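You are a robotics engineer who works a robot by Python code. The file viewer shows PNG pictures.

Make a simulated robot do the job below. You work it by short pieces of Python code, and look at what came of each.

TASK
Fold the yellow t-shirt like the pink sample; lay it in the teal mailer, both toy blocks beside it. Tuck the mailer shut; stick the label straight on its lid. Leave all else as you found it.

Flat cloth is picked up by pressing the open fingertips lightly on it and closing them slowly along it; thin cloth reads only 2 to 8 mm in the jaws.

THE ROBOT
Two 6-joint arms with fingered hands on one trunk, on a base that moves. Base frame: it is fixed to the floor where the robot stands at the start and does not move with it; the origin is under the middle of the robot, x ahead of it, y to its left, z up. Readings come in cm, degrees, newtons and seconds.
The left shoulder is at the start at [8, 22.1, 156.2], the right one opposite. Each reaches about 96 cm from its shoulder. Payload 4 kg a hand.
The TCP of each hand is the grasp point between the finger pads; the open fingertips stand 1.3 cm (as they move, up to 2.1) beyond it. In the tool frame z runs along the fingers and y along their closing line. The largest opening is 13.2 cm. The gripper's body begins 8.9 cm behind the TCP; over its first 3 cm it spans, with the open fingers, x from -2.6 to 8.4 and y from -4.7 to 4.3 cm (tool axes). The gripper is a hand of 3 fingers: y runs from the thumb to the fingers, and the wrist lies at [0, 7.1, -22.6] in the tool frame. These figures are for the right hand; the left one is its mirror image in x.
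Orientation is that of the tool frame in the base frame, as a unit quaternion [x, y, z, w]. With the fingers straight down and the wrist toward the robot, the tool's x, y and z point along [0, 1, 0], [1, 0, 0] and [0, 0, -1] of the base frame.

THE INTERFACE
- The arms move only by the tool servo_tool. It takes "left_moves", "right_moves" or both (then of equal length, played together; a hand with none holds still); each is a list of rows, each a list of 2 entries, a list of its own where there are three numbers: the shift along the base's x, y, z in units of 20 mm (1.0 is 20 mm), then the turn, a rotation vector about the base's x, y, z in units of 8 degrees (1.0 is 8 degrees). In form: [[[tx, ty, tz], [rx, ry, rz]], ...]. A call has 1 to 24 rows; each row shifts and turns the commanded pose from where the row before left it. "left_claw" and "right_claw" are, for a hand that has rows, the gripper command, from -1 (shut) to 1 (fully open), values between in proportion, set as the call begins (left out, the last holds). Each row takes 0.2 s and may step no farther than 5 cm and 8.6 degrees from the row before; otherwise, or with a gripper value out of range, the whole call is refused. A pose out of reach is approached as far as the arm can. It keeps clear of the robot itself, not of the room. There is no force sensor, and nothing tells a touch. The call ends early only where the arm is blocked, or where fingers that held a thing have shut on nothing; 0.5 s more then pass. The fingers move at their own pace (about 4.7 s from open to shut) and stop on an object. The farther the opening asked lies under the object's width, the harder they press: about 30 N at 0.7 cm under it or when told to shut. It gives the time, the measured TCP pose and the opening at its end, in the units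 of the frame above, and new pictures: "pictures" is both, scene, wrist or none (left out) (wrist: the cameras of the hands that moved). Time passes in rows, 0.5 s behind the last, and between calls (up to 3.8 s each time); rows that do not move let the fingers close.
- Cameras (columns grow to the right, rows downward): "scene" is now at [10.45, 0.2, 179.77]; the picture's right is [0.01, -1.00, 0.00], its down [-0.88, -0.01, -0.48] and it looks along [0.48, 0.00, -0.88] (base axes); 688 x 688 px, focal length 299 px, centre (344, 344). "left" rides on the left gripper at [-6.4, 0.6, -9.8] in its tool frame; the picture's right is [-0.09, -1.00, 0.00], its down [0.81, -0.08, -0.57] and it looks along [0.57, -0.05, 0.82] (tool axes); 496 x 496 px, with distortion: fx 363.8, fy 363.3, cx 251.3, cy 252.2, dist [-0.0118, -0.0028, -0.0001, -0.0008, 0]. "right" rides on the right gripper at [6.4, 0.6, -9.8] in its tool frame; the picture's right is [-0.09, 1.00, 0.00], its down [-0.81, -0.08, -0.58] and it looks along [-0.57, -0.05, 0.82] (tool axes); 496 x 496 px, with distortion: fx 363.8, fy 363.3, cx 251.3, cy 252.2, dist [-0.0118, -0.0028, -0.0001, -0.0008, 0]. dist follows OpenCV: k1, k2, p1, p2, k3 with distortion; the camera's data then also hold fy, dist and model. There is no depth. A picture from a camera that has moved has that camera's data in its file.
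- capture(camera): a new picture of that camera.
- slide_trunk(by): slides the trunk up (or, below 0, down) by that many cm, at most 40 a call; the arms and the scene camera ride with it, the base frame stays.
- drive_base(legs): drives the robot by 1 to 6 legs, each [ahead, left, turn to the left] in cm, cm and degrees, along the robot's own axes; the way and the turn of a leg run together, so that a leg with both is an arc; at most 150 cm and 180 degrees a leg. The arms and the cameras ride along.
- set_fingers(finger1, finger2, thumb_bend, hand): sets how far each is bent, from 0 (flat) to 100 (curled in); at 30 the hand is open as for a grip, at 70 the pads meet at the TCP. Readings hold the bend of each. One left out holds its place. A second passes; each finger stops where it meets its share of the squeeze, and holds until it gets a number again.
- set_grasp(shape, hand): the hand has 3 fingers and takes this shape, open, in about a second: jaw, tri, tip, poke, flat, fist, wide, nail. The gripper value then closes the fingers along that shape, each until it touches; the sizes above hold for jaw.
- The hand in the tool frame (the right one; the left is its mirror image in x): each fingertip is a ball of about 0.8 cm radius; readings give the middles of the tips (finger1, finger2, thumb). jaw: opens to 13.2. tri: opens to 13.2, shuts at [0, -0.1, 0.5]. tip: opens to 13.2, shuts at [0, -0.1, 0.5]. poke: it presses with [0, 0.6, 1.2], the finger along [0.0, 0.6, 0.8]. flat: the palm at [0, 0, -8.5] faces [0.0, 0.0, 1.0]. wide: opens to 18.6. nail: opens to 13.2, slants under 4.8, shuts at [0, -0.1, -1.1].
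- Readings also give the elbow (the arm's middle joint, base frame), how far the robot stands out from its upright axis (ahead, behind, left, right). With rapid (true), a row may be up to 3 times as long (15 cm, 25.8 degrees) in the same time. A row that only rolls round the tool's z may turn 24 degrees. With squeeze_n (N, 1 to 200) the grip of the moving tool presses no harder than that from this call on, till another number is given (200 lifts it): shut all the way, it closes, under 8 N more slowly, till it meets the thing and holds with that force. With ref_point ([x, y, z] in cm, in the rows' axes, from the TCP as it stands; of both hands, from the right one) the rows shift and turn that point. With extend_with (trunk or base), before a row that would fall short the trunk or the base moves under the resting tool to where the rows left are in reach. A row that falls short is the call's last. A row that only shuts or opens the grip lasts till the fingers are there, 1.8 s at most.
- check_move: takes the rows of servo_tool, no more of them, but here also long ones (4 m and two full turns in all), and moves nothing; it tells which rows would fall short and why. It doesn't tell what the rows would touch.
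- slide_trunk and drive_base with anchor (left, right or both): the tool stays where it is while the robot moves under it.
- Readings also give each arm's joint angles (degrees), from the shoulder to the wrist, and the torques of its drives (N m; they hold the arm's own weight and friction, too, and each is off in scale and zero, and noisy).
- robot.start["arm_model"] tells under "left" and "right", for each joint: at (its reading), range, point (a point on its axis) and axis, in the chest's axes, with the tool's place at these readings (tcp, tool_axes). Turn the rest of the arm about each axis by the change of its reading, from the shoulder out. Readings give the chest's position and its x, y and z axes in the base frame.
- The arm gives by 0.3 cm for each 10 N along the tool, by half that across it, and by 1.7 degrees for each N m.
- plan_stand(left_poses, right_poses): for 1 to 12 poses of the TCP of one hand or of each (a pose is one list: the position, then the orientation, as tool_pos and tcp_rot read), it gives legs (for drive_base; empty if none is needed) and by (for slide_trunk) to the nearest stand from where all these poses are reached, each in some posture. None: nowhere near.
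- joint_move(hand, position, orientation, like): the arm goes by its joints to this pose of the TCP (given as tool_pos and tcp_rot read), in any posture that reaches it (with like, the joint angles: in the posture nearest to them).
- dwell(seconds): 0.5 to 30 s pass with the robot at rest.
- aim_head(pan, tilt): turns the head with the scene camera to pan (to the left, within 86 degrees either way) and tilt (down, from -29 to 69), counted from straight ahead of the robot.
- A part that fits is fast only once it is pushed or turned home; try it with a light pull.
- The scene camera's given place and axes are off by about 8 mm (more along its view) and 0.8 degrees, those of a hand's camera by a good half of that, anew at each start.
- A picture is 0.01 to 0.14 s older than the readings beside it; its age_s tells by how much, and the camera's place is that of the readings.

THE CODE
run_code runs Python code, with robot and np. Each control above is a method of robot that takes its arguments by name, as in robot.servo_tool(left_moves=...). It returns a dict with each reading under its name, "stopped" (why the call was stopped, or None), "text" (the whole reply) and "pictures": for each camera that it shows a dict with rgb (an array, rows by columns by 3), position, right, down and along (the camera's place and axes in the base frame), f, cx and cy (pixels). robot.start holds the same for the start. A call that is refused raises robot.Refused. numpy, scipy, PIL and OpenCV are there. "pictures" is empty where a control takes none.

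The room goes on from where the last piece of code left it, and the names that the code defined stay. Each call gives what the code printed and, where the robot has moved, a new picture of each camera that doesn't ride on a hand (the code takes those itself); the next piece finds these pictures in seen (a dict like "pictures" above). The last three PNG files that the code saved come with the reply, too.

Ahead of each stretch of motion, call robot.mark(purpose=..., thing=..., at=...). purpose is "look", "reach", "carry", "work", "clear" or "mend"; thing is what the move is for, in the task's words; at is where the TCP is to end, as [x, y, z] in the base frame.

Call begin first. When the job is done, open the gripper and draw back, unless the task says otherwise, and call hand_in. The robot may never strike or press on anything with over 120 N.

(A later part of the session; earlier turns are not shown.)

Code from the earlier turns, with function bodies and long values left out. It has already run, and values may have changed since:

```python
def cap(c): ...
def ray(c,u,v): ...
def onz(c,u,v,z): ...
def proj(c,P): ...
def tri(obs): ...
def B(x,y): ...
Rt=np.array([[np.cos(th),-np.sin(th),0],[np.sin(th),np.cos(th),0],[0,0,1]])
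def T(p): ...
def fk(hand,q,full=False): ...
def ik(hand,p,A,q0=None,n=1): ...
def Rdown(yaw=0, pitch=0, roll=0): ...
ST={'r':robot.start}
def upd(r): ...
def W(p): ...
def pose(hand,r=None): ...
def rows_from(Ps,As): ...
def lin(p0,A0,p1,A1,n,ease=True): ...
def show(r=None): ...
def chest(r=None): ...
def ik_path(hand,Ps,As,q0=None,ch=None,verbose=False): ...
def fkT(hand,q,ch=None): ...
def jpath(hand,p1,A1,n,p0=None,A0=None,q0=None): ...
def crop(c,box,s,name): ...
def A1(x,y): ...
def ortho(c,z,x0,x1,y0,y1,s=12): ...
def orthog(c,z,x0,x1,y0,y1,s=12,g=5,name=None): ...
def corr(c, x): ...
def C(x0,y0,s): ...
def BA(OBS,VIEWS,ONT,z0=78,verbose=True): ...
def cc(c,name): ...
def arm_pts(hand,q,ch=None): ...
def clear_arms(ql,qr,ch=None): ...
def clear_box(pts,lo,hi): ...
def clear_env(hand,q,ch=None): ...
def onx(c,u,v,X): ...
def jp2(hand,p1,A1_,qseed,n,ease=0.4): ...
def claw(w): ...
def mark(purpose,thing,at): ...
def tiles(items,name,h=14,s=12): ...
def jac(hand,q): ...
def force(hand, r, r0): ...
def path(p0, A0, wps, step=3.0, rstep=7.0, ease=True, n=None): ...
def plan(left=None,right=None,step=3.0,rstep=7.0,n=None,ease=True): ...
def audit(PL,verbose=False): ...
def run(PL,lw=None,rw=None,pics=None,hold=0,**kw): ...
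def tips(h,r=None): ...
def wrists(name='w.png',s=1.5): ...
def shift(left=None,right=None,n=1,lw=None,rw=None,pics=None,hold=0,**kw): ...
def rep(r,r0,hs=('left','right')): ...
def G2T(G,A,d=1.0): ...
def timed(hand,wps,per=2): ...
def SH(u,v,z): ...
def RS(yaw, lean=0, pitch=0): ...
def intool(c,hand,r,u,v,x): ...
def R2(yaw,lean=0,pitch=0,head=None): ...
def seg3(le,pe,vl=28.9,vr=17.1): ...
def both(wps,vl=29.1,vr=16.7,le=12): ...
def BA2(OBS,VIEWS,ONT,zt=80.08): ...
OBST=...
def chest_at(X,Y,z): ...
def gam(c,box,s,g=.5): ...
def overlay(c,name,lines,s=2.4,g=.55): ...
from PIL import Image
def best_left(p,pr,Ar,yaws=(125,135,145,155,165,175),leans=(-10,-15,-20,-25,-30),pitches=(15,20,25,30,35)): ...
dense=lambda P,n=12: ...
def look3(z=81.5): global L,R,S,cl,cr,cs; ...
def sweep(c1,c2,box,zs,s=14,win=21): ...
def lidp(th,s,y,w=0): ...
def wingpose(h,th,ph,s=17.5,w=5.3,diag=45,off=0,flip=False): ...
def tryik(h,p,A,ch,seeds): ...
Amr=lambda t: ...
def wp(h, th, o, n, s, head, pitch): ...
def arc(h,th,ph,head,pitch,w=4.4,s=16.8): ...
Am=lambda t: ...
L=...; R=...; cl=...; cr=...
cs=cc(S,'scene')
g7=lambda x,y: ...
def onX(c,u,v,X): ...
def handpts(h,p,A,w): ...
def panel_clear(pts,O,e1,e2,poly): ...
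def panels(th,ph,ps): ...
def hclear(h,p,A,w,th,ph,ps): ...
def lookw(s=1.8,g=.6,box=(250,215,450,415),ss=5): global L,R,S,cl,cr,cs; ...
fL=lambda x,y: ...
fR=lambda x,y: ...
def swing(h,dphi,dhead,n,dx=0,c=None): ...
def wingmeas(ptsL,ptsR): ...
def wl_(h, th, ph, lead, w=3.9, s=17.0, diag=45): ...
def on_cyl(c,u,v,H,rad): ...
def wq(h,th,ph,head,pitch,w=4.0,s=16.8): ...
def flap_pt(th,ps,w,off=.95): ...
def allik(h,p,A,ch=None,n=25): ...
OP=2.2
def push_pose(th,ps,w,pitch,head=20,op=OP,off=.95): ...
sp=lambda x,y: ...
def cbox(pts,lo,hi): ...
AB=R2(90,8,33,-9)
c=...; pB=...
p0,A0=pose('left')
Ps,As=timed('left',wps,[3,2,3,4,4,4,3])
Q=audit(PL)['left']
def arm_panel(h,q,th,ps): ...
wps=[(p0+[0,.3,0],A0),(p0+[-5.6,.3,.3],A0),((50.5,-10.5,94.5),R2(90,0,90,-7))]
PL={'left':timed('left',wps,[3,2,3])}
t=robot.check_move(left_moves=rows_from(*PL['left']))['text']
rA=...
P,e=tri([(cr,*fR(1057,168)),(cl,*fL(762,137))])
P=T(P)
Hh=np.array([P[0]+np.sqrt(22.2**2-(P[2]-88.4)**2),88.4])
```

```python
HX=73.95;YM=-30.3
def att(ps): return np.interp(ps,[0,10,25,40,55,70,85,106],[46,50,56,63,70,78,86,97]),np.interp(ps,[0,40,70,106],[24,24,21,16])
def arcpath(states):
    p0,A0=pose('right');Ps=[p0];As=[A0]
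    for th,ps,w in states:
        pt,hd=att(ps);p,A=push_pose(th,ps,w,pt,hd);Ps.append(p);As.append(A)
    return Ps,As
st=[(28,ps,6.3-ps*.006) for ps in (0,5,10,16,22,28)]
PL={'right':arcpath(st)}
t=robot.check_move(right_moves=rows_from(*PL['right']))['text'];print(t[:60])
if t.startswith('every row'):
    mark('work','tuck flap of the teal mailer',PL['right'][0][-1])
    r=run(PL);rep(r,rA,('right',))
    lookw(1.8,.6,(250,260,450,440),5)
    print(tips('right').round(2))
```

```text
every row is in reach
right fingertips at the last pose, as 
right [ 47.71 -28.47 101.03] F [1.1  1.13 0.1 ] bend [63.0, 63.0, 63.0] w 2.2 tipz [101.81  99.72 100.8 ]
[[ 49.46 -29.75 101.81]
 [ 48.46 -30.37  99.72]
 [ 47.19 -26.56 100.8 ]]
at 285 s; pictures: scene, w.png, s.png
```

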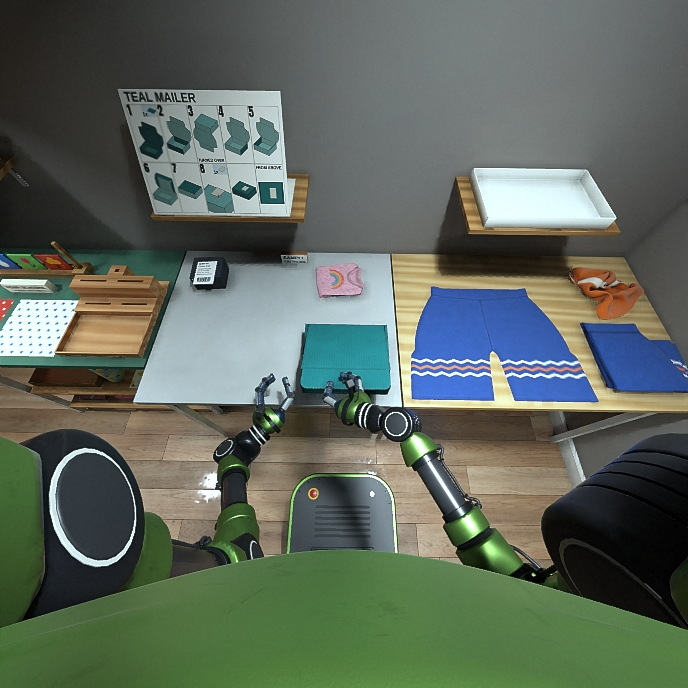

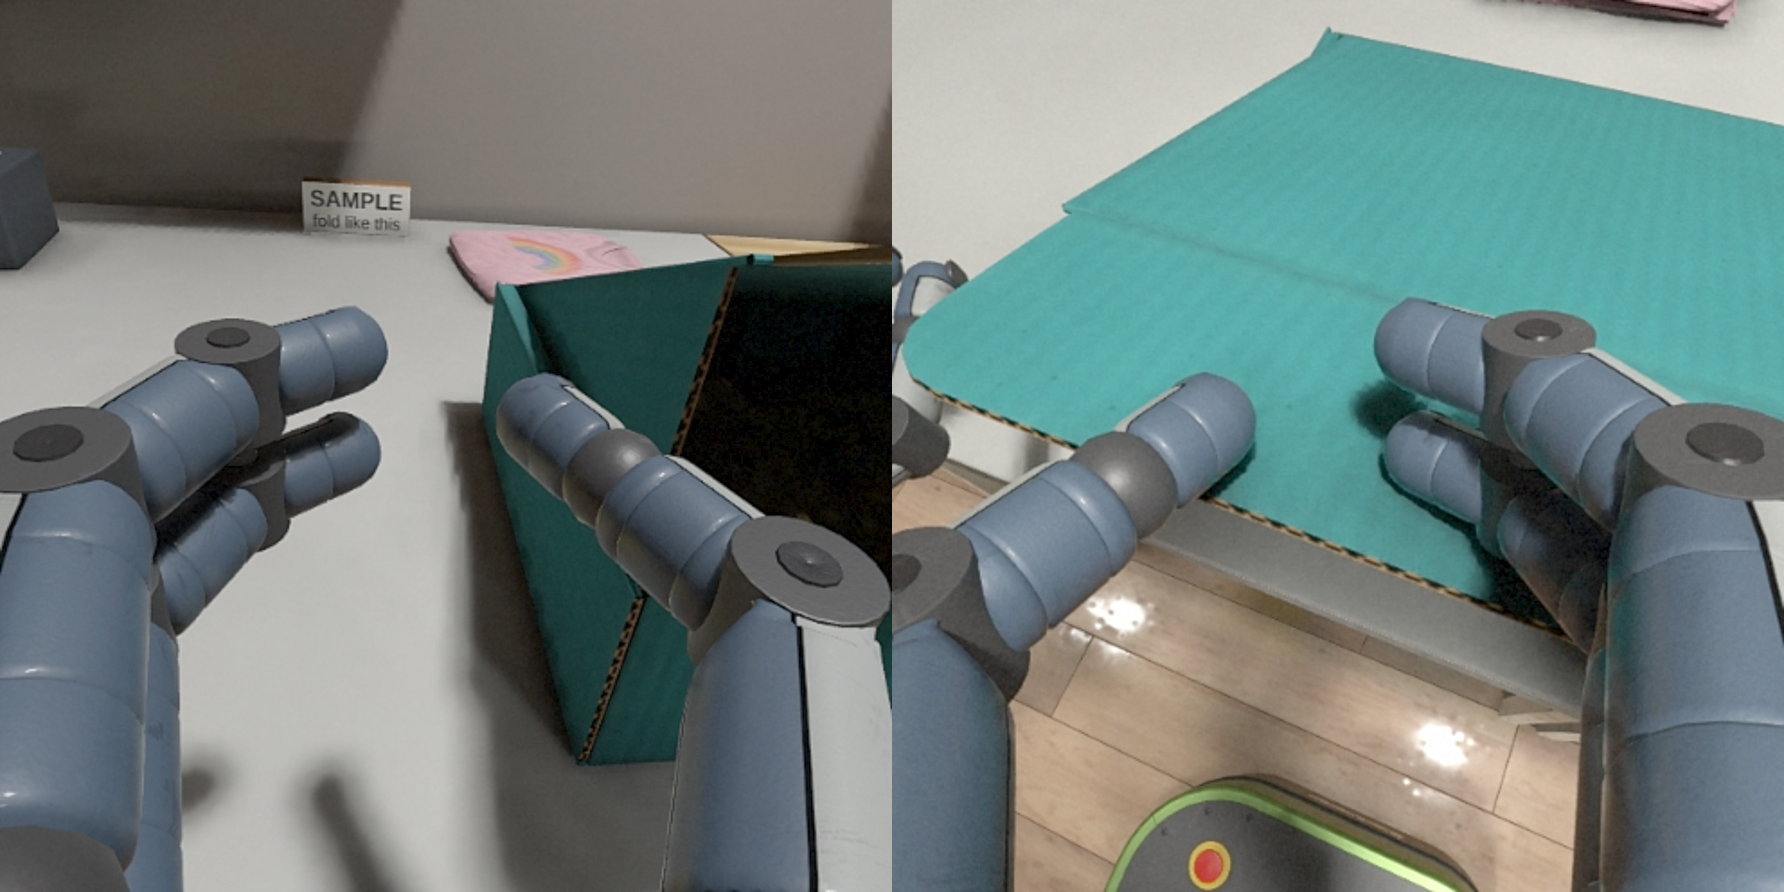

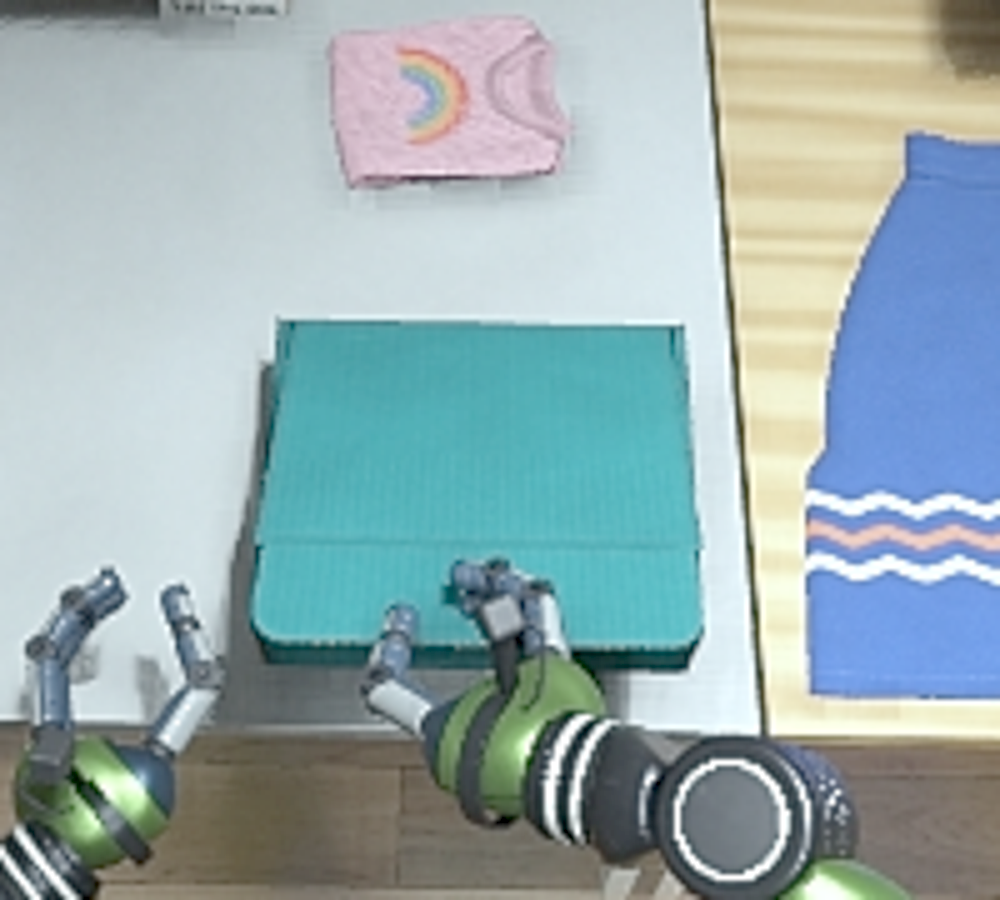

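```python
P,e=tri([(cr,*fR(1063,208)),(cl,*fL(750,255))]);P=T(P);print('crease left corner',P.round(2),e,np.degrees(np.arcsin((P[2]-88.4)/22.2)))
print('crease',[on_cyl(cr,*fR(x,y),np.array([73.95,88.4]),22.2) for x,y in [(1063,208),(1250,262),(1390,300),(1750,395)]])
print('tip',[on_cyl(cr,*fR(x,y),np.array([73.95,88.4]),29.75) for x,y in [(925,388),(1070,441),(1235,503),(1450,585),(1550,625)]])
print('scene',on_cyl(cs,*sp(256,543),np.array([74.1,88.4]),22.2),on_cyl(cs,*sp(699,549),np.array([73.8,88.4]),22.2),on_cyl(cs,*sp(320,642),np.array([74.1,88.4]),29.75),on_cyl(cs,*sp(650,648),np.array([73.8,88.4]),29.75))
Image.fromarray(gam(L,(380,110,496,190),10,.6)).save('z.png')
```

```text
crease left corner [ 53.48 -17.37  97.07] [0.043085792288001065, 0.043085792288008476] 22.974960483876078
crease [(array([ 53.48, -17.35,  97.  ]), np.float64(22.780128261669294)), (array([ 53.45, -23.56,  96.92]), np.float64(22.563784883768612)), (array([ 53.46, -27.7 ,  96.94]), np.float64(22.626710917671424)), (array([ 53.52, -36.73,  97.08]), np.float64(23.018069542860733))]
tip [(array([ 46.34, -19.47,  99.48]), np.float64(21.864001496237808)), (array([ 46.34, -23.28,  99.48]), np.float64(21.85828285199567)), (array([ 46.32, -27.11,  99.42]), np.float64(21.738102955135155)), (array([ 46.27, -31.51,  99.31]), np.float64(21.51582392311456)), (array([ 46.23, -33.4 ,  99.21]), np.float64(21.30830404453554))]
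scene (array([ 53.39, -17.51,  96.4 ]), np.float64(21.117009745782994)) (array([ 53.11, -43.86,  96.45]), np.float64(21.27234310932161)) (array([ 46.28, -21.93,  98.95]), np.float64(20.777223436341323)) (array([ 46.01, -40.31,  99.01]), np.float64(20.88989870365283))
at 285 s; pictures: z.png
```

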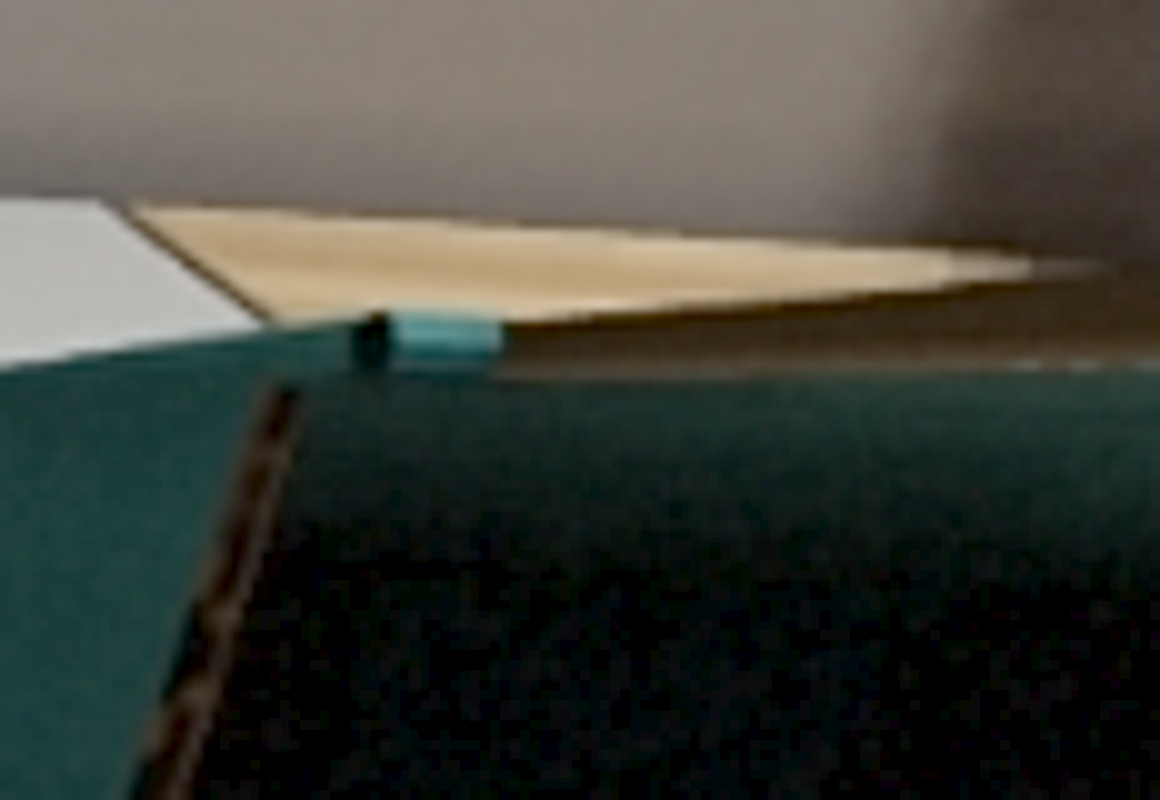

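```python
TIPS=np.array([[1.2,.8,.5],[-1.2,.8,.5],[0,-.9,.4]])
def balls2(A): return (TIPS@A.T)[:,[0,2]]
def plate_dist(B,E,e):
    # distance of ball surfaces to the flap (top corner E, direction e toward crease, thickness .3)
    d=np.array([np.cos(np.radians(e)),np.sin(np.radians(e))]);n=np.array([-d[1],d[0]])
    u=(B-E)@d;v=(B-E)@n
    return np.hypot(np.minimum(u,0),np.maximum(np.maximum(v,-.3-v),0))-.8
def seat(A,e):
    B=balls2(A);best=None
    for z in np.arange(B[1,1],B[2,1]+.3,.02):
        for x in np.arange(-.5,3,.02):
            if plate_dist(B,np.array([x,z]),e).min()>=0:
                if best is None or x<best[0]:best=np.array([x,z])
                break
    return best,plate_dist(B,best,e).round(2)
for pt,hd in ((60,22),(62,18),(68,20)):
    A=R2(-90,0,pt,hd);print(pt,hd,balls2(A).round(2).tolist())
    for e in (-22,-10,5,20,35,45,55): print('  ',e,*seat(A,e))
def tipXZ(th,ps,w=7.6): return flap_pt(th,ps,w,0)[[0,2]]
for pt,hd in ((62,18),(62,22),(68,20)):
  q=np.array(ST['r']['right_joint angles']);o=[]
  for th,ps in [(22.3,0),(24,30),(25,60),(23.5,90),(22,106),(17,100)]:
    A=R2(-90,0,pt,hd);t_=tipXZ(th,ps);p=np.array([t_[0]-1.1,-29.9,t_[1]+.7])
    Qq,E=ik_path('right',[p],[A],q0=q);q=Qq[0];o.append(q[4:].round().tolist())
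  print(pt,hd,o)
```

```text
60 22 [[1.26, 0.79], [0.14, -1.29], [-0.02, -0.2]]
   -22 [ 0.78 -0.39] [0.47 0.01 0.01]
   -10 [ 0.76 -0.41] [0.47 0.01 0.  ]
   5 [ 0.74 -0.47] [0.41 0.01 0.  ]
   20 [ 0.72 -0.57] [0.29 0.01 0.02]
   35 [ 0.66 -0.63] [0.02 0.   0.  ]
   45 [ 0.8  -0.83] [0.02 0.   0.23]
   55 [ 0.92 -1.09] [0.   0.   0.48]
62 18 [[1.2, 0.82], [0.13, -1.29], [0.06, -0.19]]
   -22 [ 0.82 -0.45] [0.54 0.   0.01]
   -10 [ 0.82 -0.51] [0.59 0.   0.03]
   5 [ 0.78 -0.55] [0.54 0.01 0.01]
   20 [ 0.74 -0.63] [0.41 0.01 0.02]
   35 [ 0.7  -0.69] [0.16 0.01 0.02]
   45 [ 0.74 -0.77] [0.  0.  0.1]
   55 [ 0.9  -1.05] [0.03 0.01 0.39]
68 20 [[1.13, 0.93], [0.29, -1.3], [0.04, -0.15]]
   -22 [ 0.84 -0.34] [0.5  0.01 0.01]
   -10 [ 0.82 -0.36] [0.52 0.   0.01]
   5 [ 0.82 -0.42] [0.51 0.01 0.02]
   20 [ 0.78 -0.48] [0.4  0.   0.01]
   35 [ 0.74 -0.54] [0.18 0.01 0.  ]
   45 [ 0.74 -0.62] [0.02 0.   0.04]
   55 [ 0.92 -0.8 ] [0.02 0.01 0.29]
62 18 [[65.0, -28.0, 36.0], [74.0, -26.0, 27.0], [82.0, -27.0, 16.0], [88.0, -31.0, 8.0], [89.0, -33.0, 6.0], [95.0, -33.0, -1.0]]
62 22 [[69.0, -36.0, 30.0], [75.0, -34.0, 22.0], [81.0, -36.0, 14.0], [85.0, -39.0, 7.0], [86.0, -40.0, 5.0], [90.0, -40.0, -0.0]]
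68 20 [[82.0, -28.0, 15.0], [91.0, -28.0, 4.0], [97.0, -30.0, -4.0], [100.0, -35.0, -10.0], [100.0, -37.0, -11.0], [106.0, -37.0, -17.0]]
at 285 s; pictures: none, as the robot has not moved
```

```python
AG=R2(-90,0,62,20)
p0,A0=pose('left')
wps=[((61,-8.5,98),R2(90,3,66,-9)),((73,-15,97.5),R2(90,7,44,-9)),((78.3,-26,92),R2(90,8,35,-9)),(pB,AB)]
PLl=timed('left',wps,[5,4,4,3])
pr,Ar=pose('right')
pG=np.array([44.6,-29.9,100.0])
wr=[(pr,Ar),(pr+[-1.2,-.5,1.4],R2(-90,0,59,23)),((44.6,-29.6,102.2),R2(-90,0,61,21)),(pG,AG)]
PLr=timed('right',wr,[9,2,2,3])
PL={'left':PLl,'right':PLr}
Q=audit(PL)
for i,(p,A) in enumerate(zip(*PLr)):
    if i>8:print(i,p.round(1),hclear('right',p,A,0,22.6,90,1))
print([arm_panel('left',q,24,0) for q in Q['left']])
t=robot.check_move(left_moves=rows_from(*PL['left']),right_moves=rows_from(*PL['right']))['text'];print(t[:60])
if t.startswith('every row'):
    mark('reach','back wall and tuck flap edge of the teal mailer',pG)
    r=run(PL,rw=0);show();rA=r
    lookw(1.8,.6,(250,260,450,440),5)
    print(tips('right').round(2),tips('left').round(2))
```

```text
left n 16 ikerr 0.0 qend [-16.  36.   0.  23.  54. -35.  49.] maxdq 11.0 env {'wallL': 6.5, 'wallR': 10.6, 'wallF': 6.6, 'wallB': 0.6, 'shelf': 18.1}
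right n 16 ikerr 0.0 qend [-33. -32.   0. 110.  68. -30.  32.] maxdq 4.0 env {'wallL': 15.6, 'wallR': 17.5, 'wallF': 11.4, 'wallB': 27.1, 'shelf': 47.9}
arms 11.6
9 [ 47.7 -28.5 101. ] {'tuck': (-0.4, 0.5, 7.1), 'box': 11.2}
10 [ 47.3 -28.7 101.7] {'tuck': (0.1, 1.0, 7.9), 'box': 12.0}
11 [ 46.5 -29.  102.4] {'tuck': (0.5, 1.6, 8.9), 'box': 12.9}
12 [ 45.4 -29.3 102.4] {'tuck': (0.7, 1.7, 9.7), 'box': 13.2}
13 [ 44.6 -29.6 102.2] {'tuck': (1.2, 2.0, 10.3), 'box': 13.4}
14 [ 44.6 -29.7 101.8] {'tuck': (0.9, 1.7, 10.0), 'box': 13.0}
15 [ 44.6 -29.9 101. ] {'tuck': (0.8, 1.2, 9.6), 'box': 12.4}
16 [ 44.6 -29.9 100. ] {'tuck': (0.4, 0.9, 9.2), 'box': 11.5}
[np.float64(9.8), np.float64(8.6), np.float64(7.6), np.float64(6.8), np.float64(6.5), np.float64(6.7), np.float64(6.6), np.float64(6.4), np.float64(7.0), np.float64(8.0), np.float64(8.4), np.float64(8.2), np.float64(7.6), np.float64(6.7), np.float64(5.3), np.float64(3.8), np.float64(2.1)]
every row is in reach
left fingertips at the last pose, as n
t 289.1 base [  7.06 -30.27] 25.1 chest z 155.18
left [ 77.41 -28.86  86.93] z [ 0.55  0.05 -0.83] y [0.08 0.99 0.11] w 2.24 q [-16.4, 33.9, 0.0, 27.8, 51.4, -36.6, 52.4]
right [ 44.61 -29.88  99.98] z [ 0.83  0.3  -0.47] y [ 0.34 -0.94  0.  ] w 0.0 q [-34.4, -32.2, 0.0, 110.4, 67.5, -29.5, 33.1]
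[[ 45.6  -29.83 100.8 ]
 [ 44.6  -30.32  98.67]
 [ 44.57 -29.25  99.83]] [[ 78.86 -27.22  87.35]
 [ 76.78 -26.73  86.03]
 [ 77.42 -30.83  86.43]]
at 289 s; pictures: scene, w.png, s.png
```

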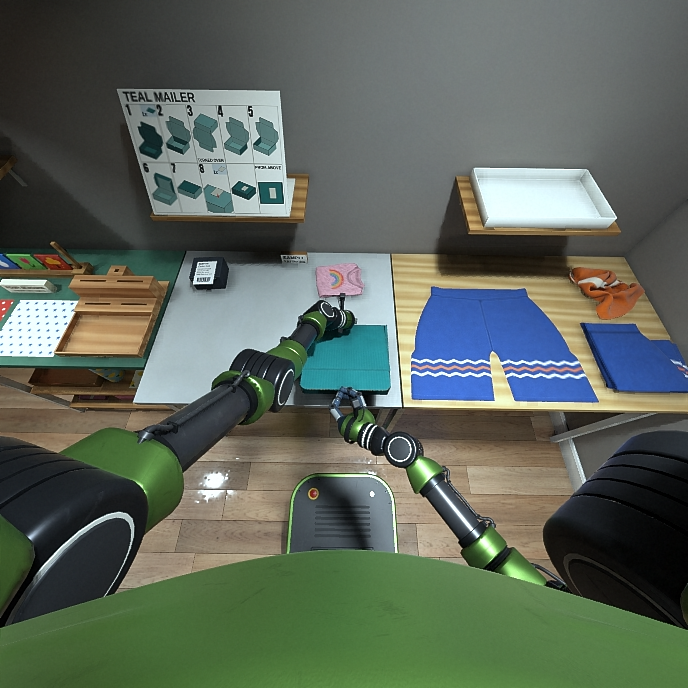

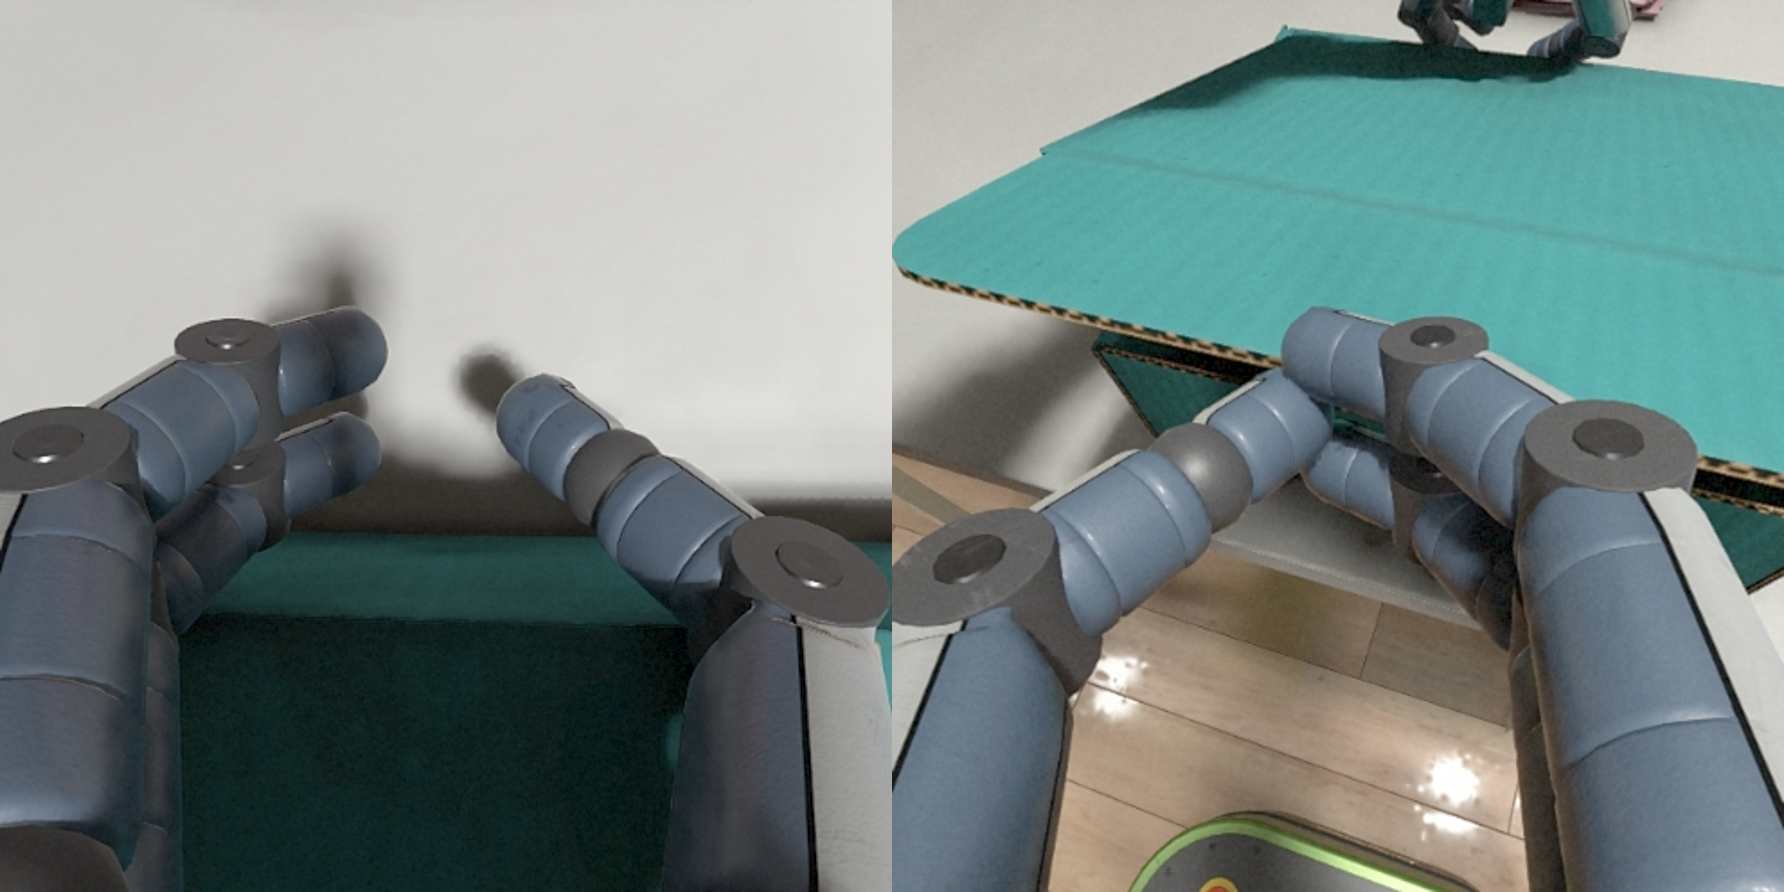

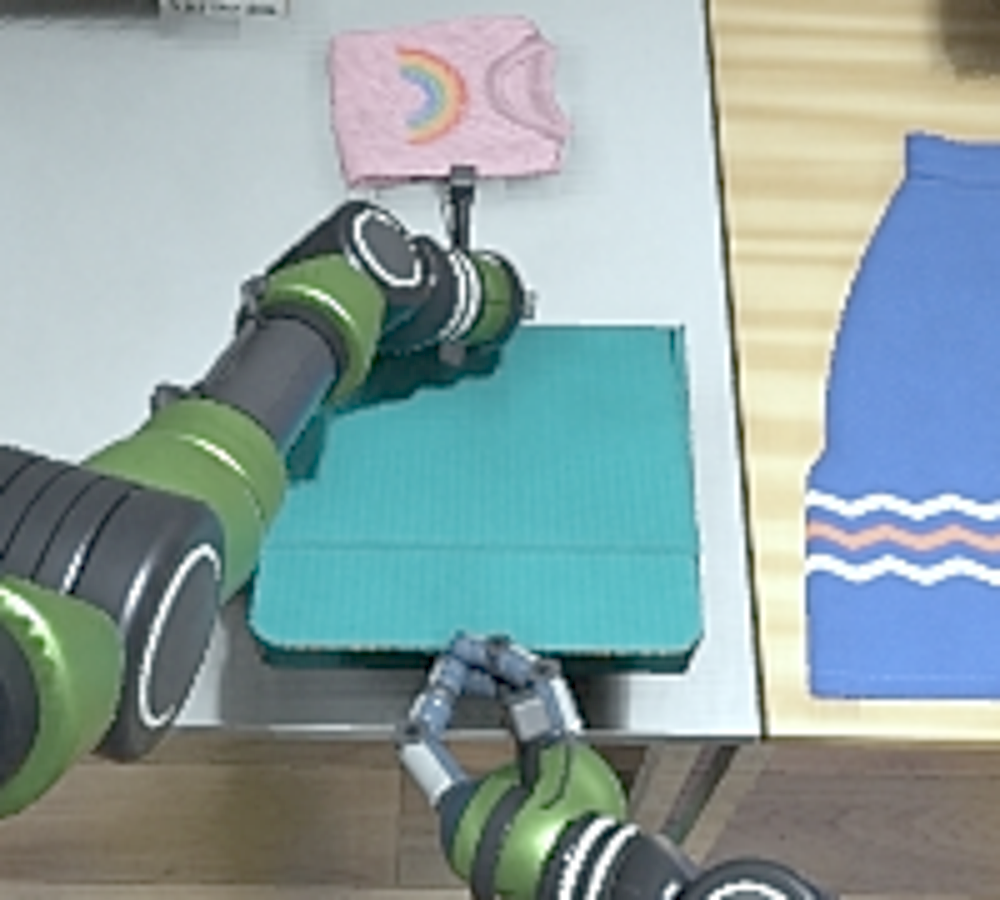

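```python
print('hinge from left cam',[T(onz(cl,*fL(x,y),88.35)).round(2) for x,y in [(220,616),(450,622),(680,627)]])
print('back bottom',[T(onz(cl,*fL(x,y),80.1)).round(2) for x,y in [(300,533),(450,535),(590,537),(885,543)]])
print('BR',T(onz(cs,*sp(684,326),88.3)).round(2),'FL top',T(onz(cr,*fR(1093,347),88.25)).round(2),'BLtop',T(onz(cr,*fR(1286,26),88.3)).round(2))
for H0 in (73.7,73.9):
  print('crease',[(a.round(2).tolist(),round(b,1)) for a,b in [on_cyl(cr,*fR(x,y),np.array([H0,88.4]),22.2) for x,y in [(1041,151),(1270,183),(1500,222),(1770,272)]]])
  print('tip',[(a.round(2).tolist(),round(b,1)) for a,b in [on_cyl(cr,*fR(x,y),np.array([H0,88.4]),29.8) for x,y in [(910,270),(1090,316),(1270,357),(1740,465)]]])
  print('scene',[(a.round(2).tolist(),round(b,1)) for a,b in [on_cyl(cs,*sp(x,y),np.array([H0,88.4]),rad) for x,y,rad in [(300,546,22.2),(690,551,22.2),(320,646,29.8),(650,650,29.8)]]])
# edge as the meeting of two planes (right camera, scene camera)
def plane_of(c,a,b):
    o,d1=ray(c,*a);_,d2=ray(c,*b);n=Rt.T@np.cross(d1,d2);n/=np.linalg.norm(n);return n,n@T(o)
def line_at(pl1,pl2,Y):
    M=np.array([pl1[0][[0,2]],pl2[0][[0,2]]]);b=np.array([pl1[1]-pl1[0][1]*Y,pl2[1]-pl2[0][1]*Y]);return np.linalg.solve(M,b).round(2)
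print('edge',[line_at(plane_of(cr,fR(910,270),fR(1740,465)),plane_of(cs,sp(320,646),sp(650,650)),Y) for Y in (-20,-30)])
print('crease',[line_at(plane_of(cr,fR(1041,151),fR(1770,272)),plane_of(cs,sp(300,546),sp(690,551)),Y) for Y in (-20,-30)])
```

```text
hinge from left cam [array([ 74.08, -24.99,  88.35]), array([ 74.05, -28.97,  88.35]), array([ 74.03, -32.8 ,  88.35])]
back bottom [array([ 74.3 , -23.94,  80.1 ]), array([ 74.29, -28.44,  80.1 ]), array([ 74.27, -32.53,  80.1 ]), array([ 74.17, -40.89,  80.1 ])]
BR [ 73.84 -45.32  88.3 ] FL top [ 51.78 -15.87  88.25] BLtop [ 74.91 -16.35  88.3 ]
crease [([53.25, -17.54, 97.05], np.float64(22.9)), ([53.29, -25.2, 97.13], np.float64(23.1)), ([53.26, -31.75, 97.05], np.float64(22.9)), ([53.2, -38.45, 96.91], np.float64(22.5))]
tip [([46.19, -19.84, 99.86], np.float64(22.6)), ([46.11, -24.36, 99.67], np.float64(22.2)), ([46.09, -28.38, 99.61], np.float64(22.1)), ([46.04, -36.99, 99.48], np.float64(21.8))]
scene [([53.14, -20.25, 96.79], np.float64(22.2)), ([53.04, -43.34, 96.54], np.float64(21.5)), ([46.0, -22.04, 99.4], np.float64(21.7)), ([45.93, -40.32, 99.21], np.float64(21.3))]
crease [([53.4, -17.38, 96.91], np.float64(22.5)), ([53.43, -25.12, 96.99], np.float64(22.8)), ([53.4, -31.74, 96.92], np.float64(22.6)), ([53.34, -38.51, 96.77], np.float64(22.2))]
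tip [([46.31, -19.59, 99.67], np.float64(22.2)), ([46.23, -24.2, 99.47], np.float64(21.8)), ([46.21, -28.29, 99.42], np.float64(21.7)), ([46.16, -37.07, 99.29], np.float64(21.4))]
scene [([53.25, -20.22, 96.55], np.float64(21.5)), ([53.15, -43.38, 96.29], np.float64(20.8)), ([46.1, -22.01, 99.13], np.float64(21.1)), ([46.02, -40.36, 98.94], np.float64(20.7))]
edge [array([ 45.4 , 101.13]), array([ 45.52, 100.57])]
crease [array([52.9 , 97.37]), array([52.81, 97.36])]
at 289 s; pictures: none, as the robot has not moved
```

```python
HX=73.85
def gpos(th,ps,sl):
    e=ps-th
    o=np.array([np.interp(e,[-22,5,20,38],[.8,.76,.73,.7]),np.interp(e,[-22,5,20,38],[-.42,-.5,-.6,-.67])])
    t_=tipXZ(th,ps)-o+[sl,0];return np.array([t_[0],-30.1,t_[1]])
p0,A0=pose('right')
Ps=[p0,(p0+gpos(21.8,0,0))/2]+[gpos(*s) for s in [(21.8,0,0),(21.5,2,.12),(21.3,6,.27),(21.9,14,.42),(22.8,22,.5),(23.7,30,.55)]]
print(np.array(Ps).round(2))
PL={'right':(Ps,[A0]*len(Ps))}
t=robot.check_move(right_moves=rows_from(*PL['right']))['text'];print(t[:60])
if t.startswith('every row'):
    mark('work','tuck flap of the teal mailer',Ps[-1])
    r=run(PL);rep(r,rA)
    lookw(1.8,.6,(250,260,450,440),5)
    print(tips('right').round(2))
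```

```text
[[ 44.61 -29.88  99.98]
 [ 45.   -29.99  99.93]
 [ 45.38 -30.1   99.89]
 [ 45.35 -30.1   99.5 ]
 [ 45.32 -30.1   98.91]
 [ 45.37 -30.1   98.19]
 [ 45.52 -30.1   97.59]
 [ 45.76 -30.1   97.  ]]
every row is in reach
right fingertips at the last pose, as 
left [ 77.73 -28.81  87.27] F [ 6.41 -0.28  2.87] bend [64.0, 63.0, 63.0] w 2.2 tipz [87.69 86.37 86.77]
right [ 45.16 -30.17  97.09] F [-13.86  -2.52   6.61] bend [72.0, 72.0, 71.0] w 0.0 tipz [97.9  95.79 96.91]
[[ 46.14 -29.95  97.9 ]
 [ 45.1  -30.42  95.79]
 [ 45.29 -29.56  96.91]]
at 291 s; pictures: scene, w.png, s.png
```

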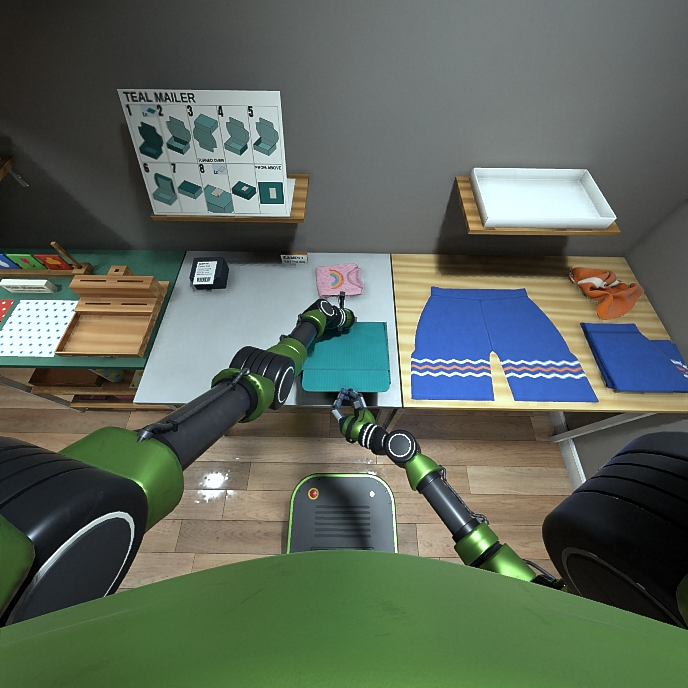

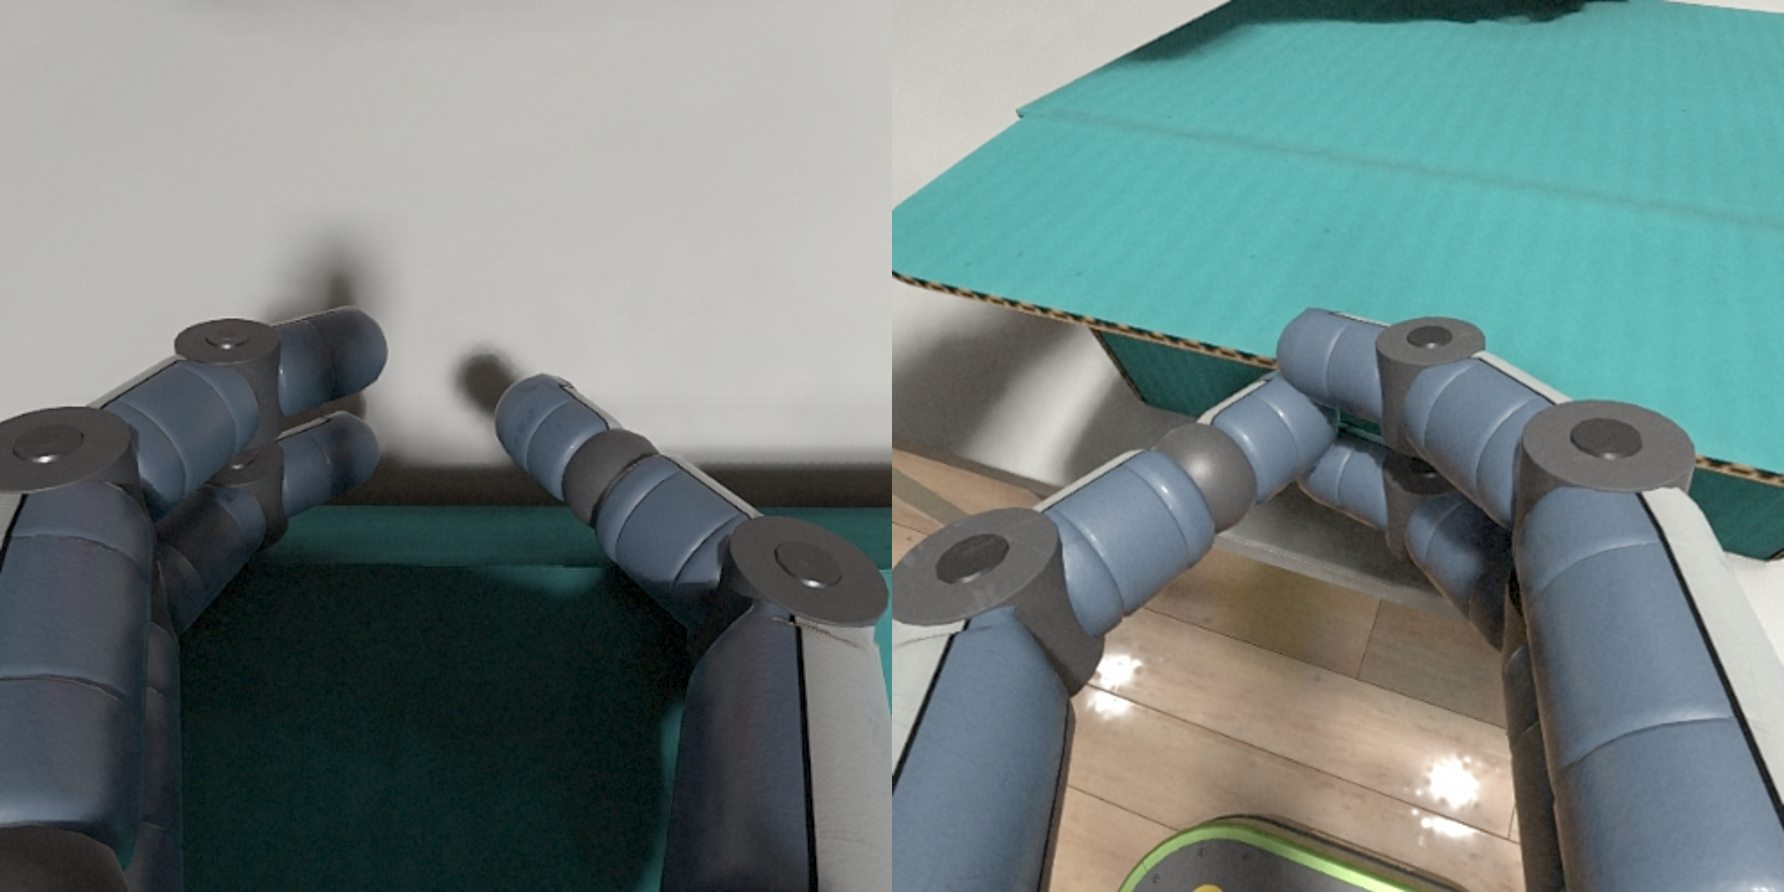

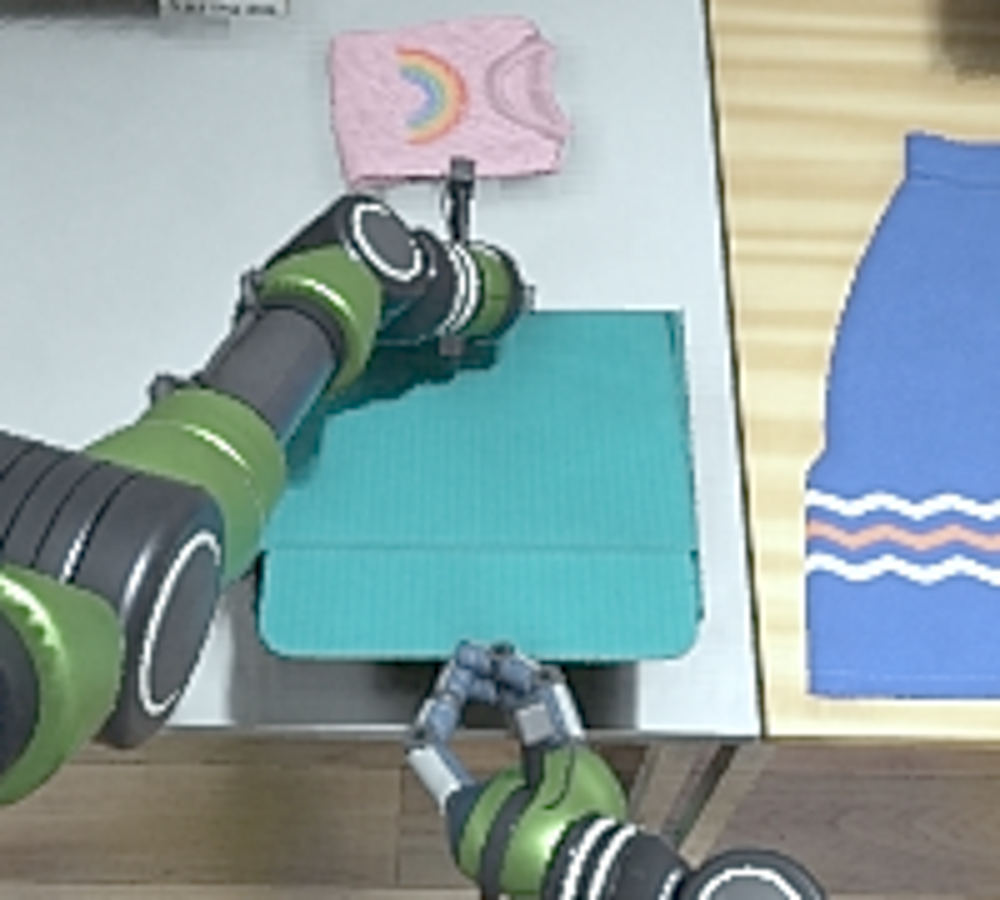

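```python
print('hinge from left cam',[T(onz(cl,*fL(x,y),88.35)).round(2) for x,y in [(280,566),(450,567),(600,567)]])
print('back bottom',[T(onz(cl,*fL(x,y),80.1)).round(2) for x,y in [(310,505),(450,505),(570,506),(885,513)]])
print('BR',T(onz(cs,*sp(682,311),88.3)).round(2))
print('edge',[line_at(plane_of(cr,fR(900,272),fR(1740,463)),plane_of(cs,sp(320,657),sp(650,659)),Y) for Y in (-20,-30)])
print('crease',[line_at(plane_of(cr,fR(1018,110),fR(1770,218)),plane_of(cs,sp(300,548),sp(690,550)),Y) for Y in (-20,-30)])
for H0 in (74.9,75.1):
  print('crease',[(a.round(2).tolist(),round(b,1)) for a,b in [on_cyl(cr,*fR(x,y),np.array([H0,88.4]),22.3) for x,y in [(1018,110),(1270,149),(1500,182),(1770,218)]]])
  print('tip',[(a.round(2).tolist(),round(b,1)) for a,b in [on_cyl(cr,*fR(x,y),np.array([H0,88.4]),29.9) for x,y in [(900,272),(1090,319),(1270,358),(1740,463)]]])
  print('scene',[(a.round(2).tolist(),round(b,1)) for a,b in [on_cyl(cs,*sp(x,y),np.array([H0,88.4]),rad) for x,y,rad in [(300,548,22.3),(690,550,22.3),(320,657,29.9),(650,659,29.9)]]])
Image.fromarray(gam(R,(170,150,330,310),6,.7)).save('z.png')
print(tips('right').round(2),ST['r']['right_fingertips'])
```

```text
hinge from left cam [array([ 75.24, -25.91,  88.35]), array([ 75.25, -28.91,  88.35]), array([ 75.27, -31.48,  88.35])]
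back bottom [array([ 75.49, -24.12,  80.1 ]), array([ 75.51, -28.37,  80.1 ]), array([ 75.49, -31.94,  80.1 ]), array([ 75.31, -41.02,  80.1 ])]
BR [ 75.06 -45.27  88.3 ]
edge [array([45.6 , 98.55]), array([45.68, 98.27])]
crease [array([53.34, 95.89]), array([53.3 , 95.96])]
crease [([53.77, -17.74, 95.52], np.float64(18.6)), ([53.74, -25.7, 95.44], np.float64(18.4)), ([53.75, -31.84, 95.47], np.float64(18.5)), ([53.79, -37.98, 95.58], np.float64(18.8))]
tip [([46.36, -20.35, 97.31], np.float64(17.3)), ([46.31, -24.99, 97.16], np.float64(17.0)), ([46.32, -28.86, 97.17], np.float64(17.1)), ([46.31, -37.05, 97.14], np.float64(17.0))]
scene [([53.65, -20.05, 95.17], np.float64(17.7)), ([53.64, -43.58, 95.15], np.float64(17.6)), ([46.2, -21.8, 96.8], np.float64(16.3)), ([46.19, -40.61, 96.75], np.float64(16.2))]
crease [([53.92, -17.57, 95.39], np.float64(18.3)), ([53.9, -25.62, 95.31], np.float64(18.0)), ([53.9, -31.83, 95.33], np.float64(18.1)), ([53.94, -38.04, 95.44], np.float64(18.4))]
tip [([46.49, -20.07, 97.09], np.float64(16.9)), ([46.45, -24.81, 96.94], np.float64(16.6)), ([46.45, -28.77, 96.95], np.float64(16.6)), ([46.44, -37.14, 96.93], np.float64(16.6))]
scene [([53.77, -20.02, 94.9], np.float64(16.9)), ([53.76, -43.62, 94.88], np.float64(16.9)), ([46.31, -21.76, 96.49], np.float64(15.7)), ([46.3, -40.65, 96.44], np.float64(15.6))]
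[[ 46.14 -29.95  97.9 ]
 [ 45.1  -30.42  95.79]
 [ 45.29 -29.56  96.91]] [[1.19, 0.13, 0.49], [-1.21, 0.22, 0.49], [0.0, -0.53, 0.38]]
at 291 s; pictures: z.png
```

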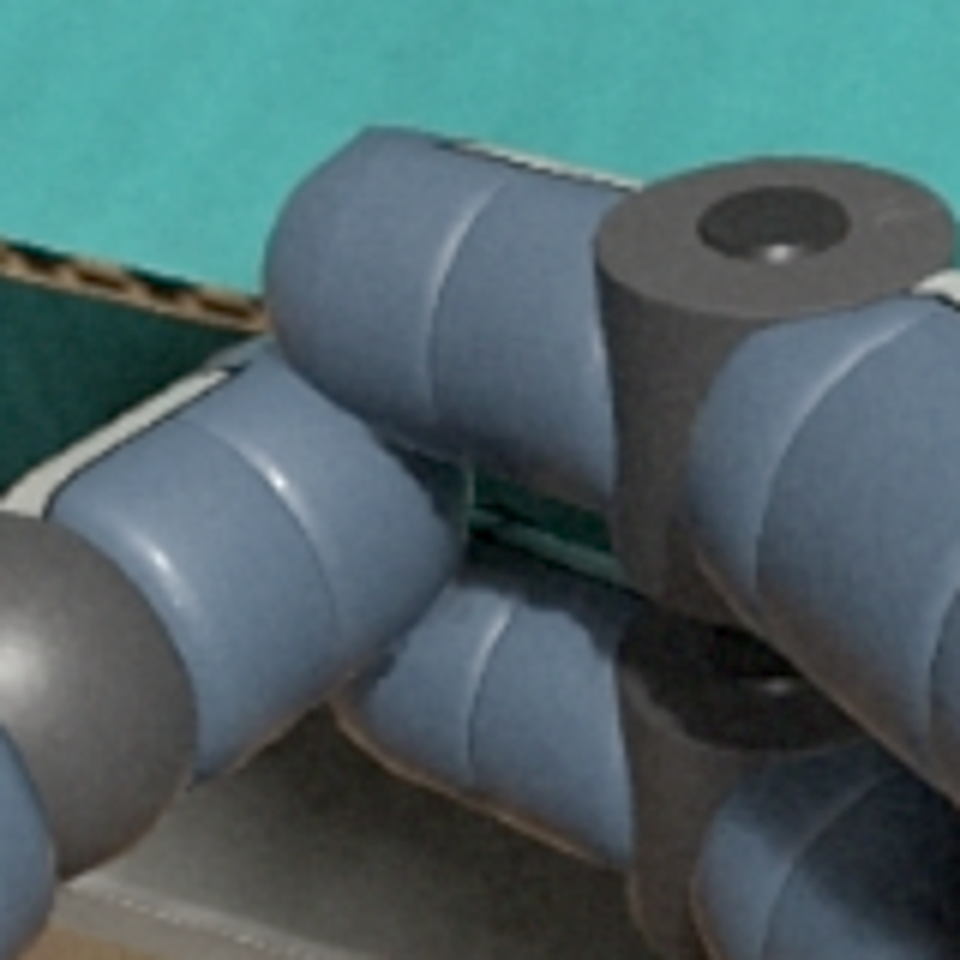

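```python
HX=75.05
mark('work','tuck flap of the teal mailer',(46.5,-30.1,96.7))
r=shift(right=(.77,0,-.28),n=4);rep(r,rA)
lookw(1.8,.6,(250,260,450,440),5)
print(tips('right').round(2))
```

```text
left [ 78.   -28.75  87.49] F [10.19  0.98  7.31] bend [64.0, 63.0, 63.0] w 2.16 tipz [87.92 86.59 86.98]
right [ 45.6  -30.2   96.84] F [-22.55  -3.23   8.68] bend [72.0, 72.0, 72.0] w 0.0 tipz [97.7  95.54 96.66]
[[ 46.54 -30.06  97.7 ]
 [ 45.54 -30.46  95.54]
 [ 45.73 -29.59  96.66]]
at 292 s; pictures: scene, w.png, s.png
```

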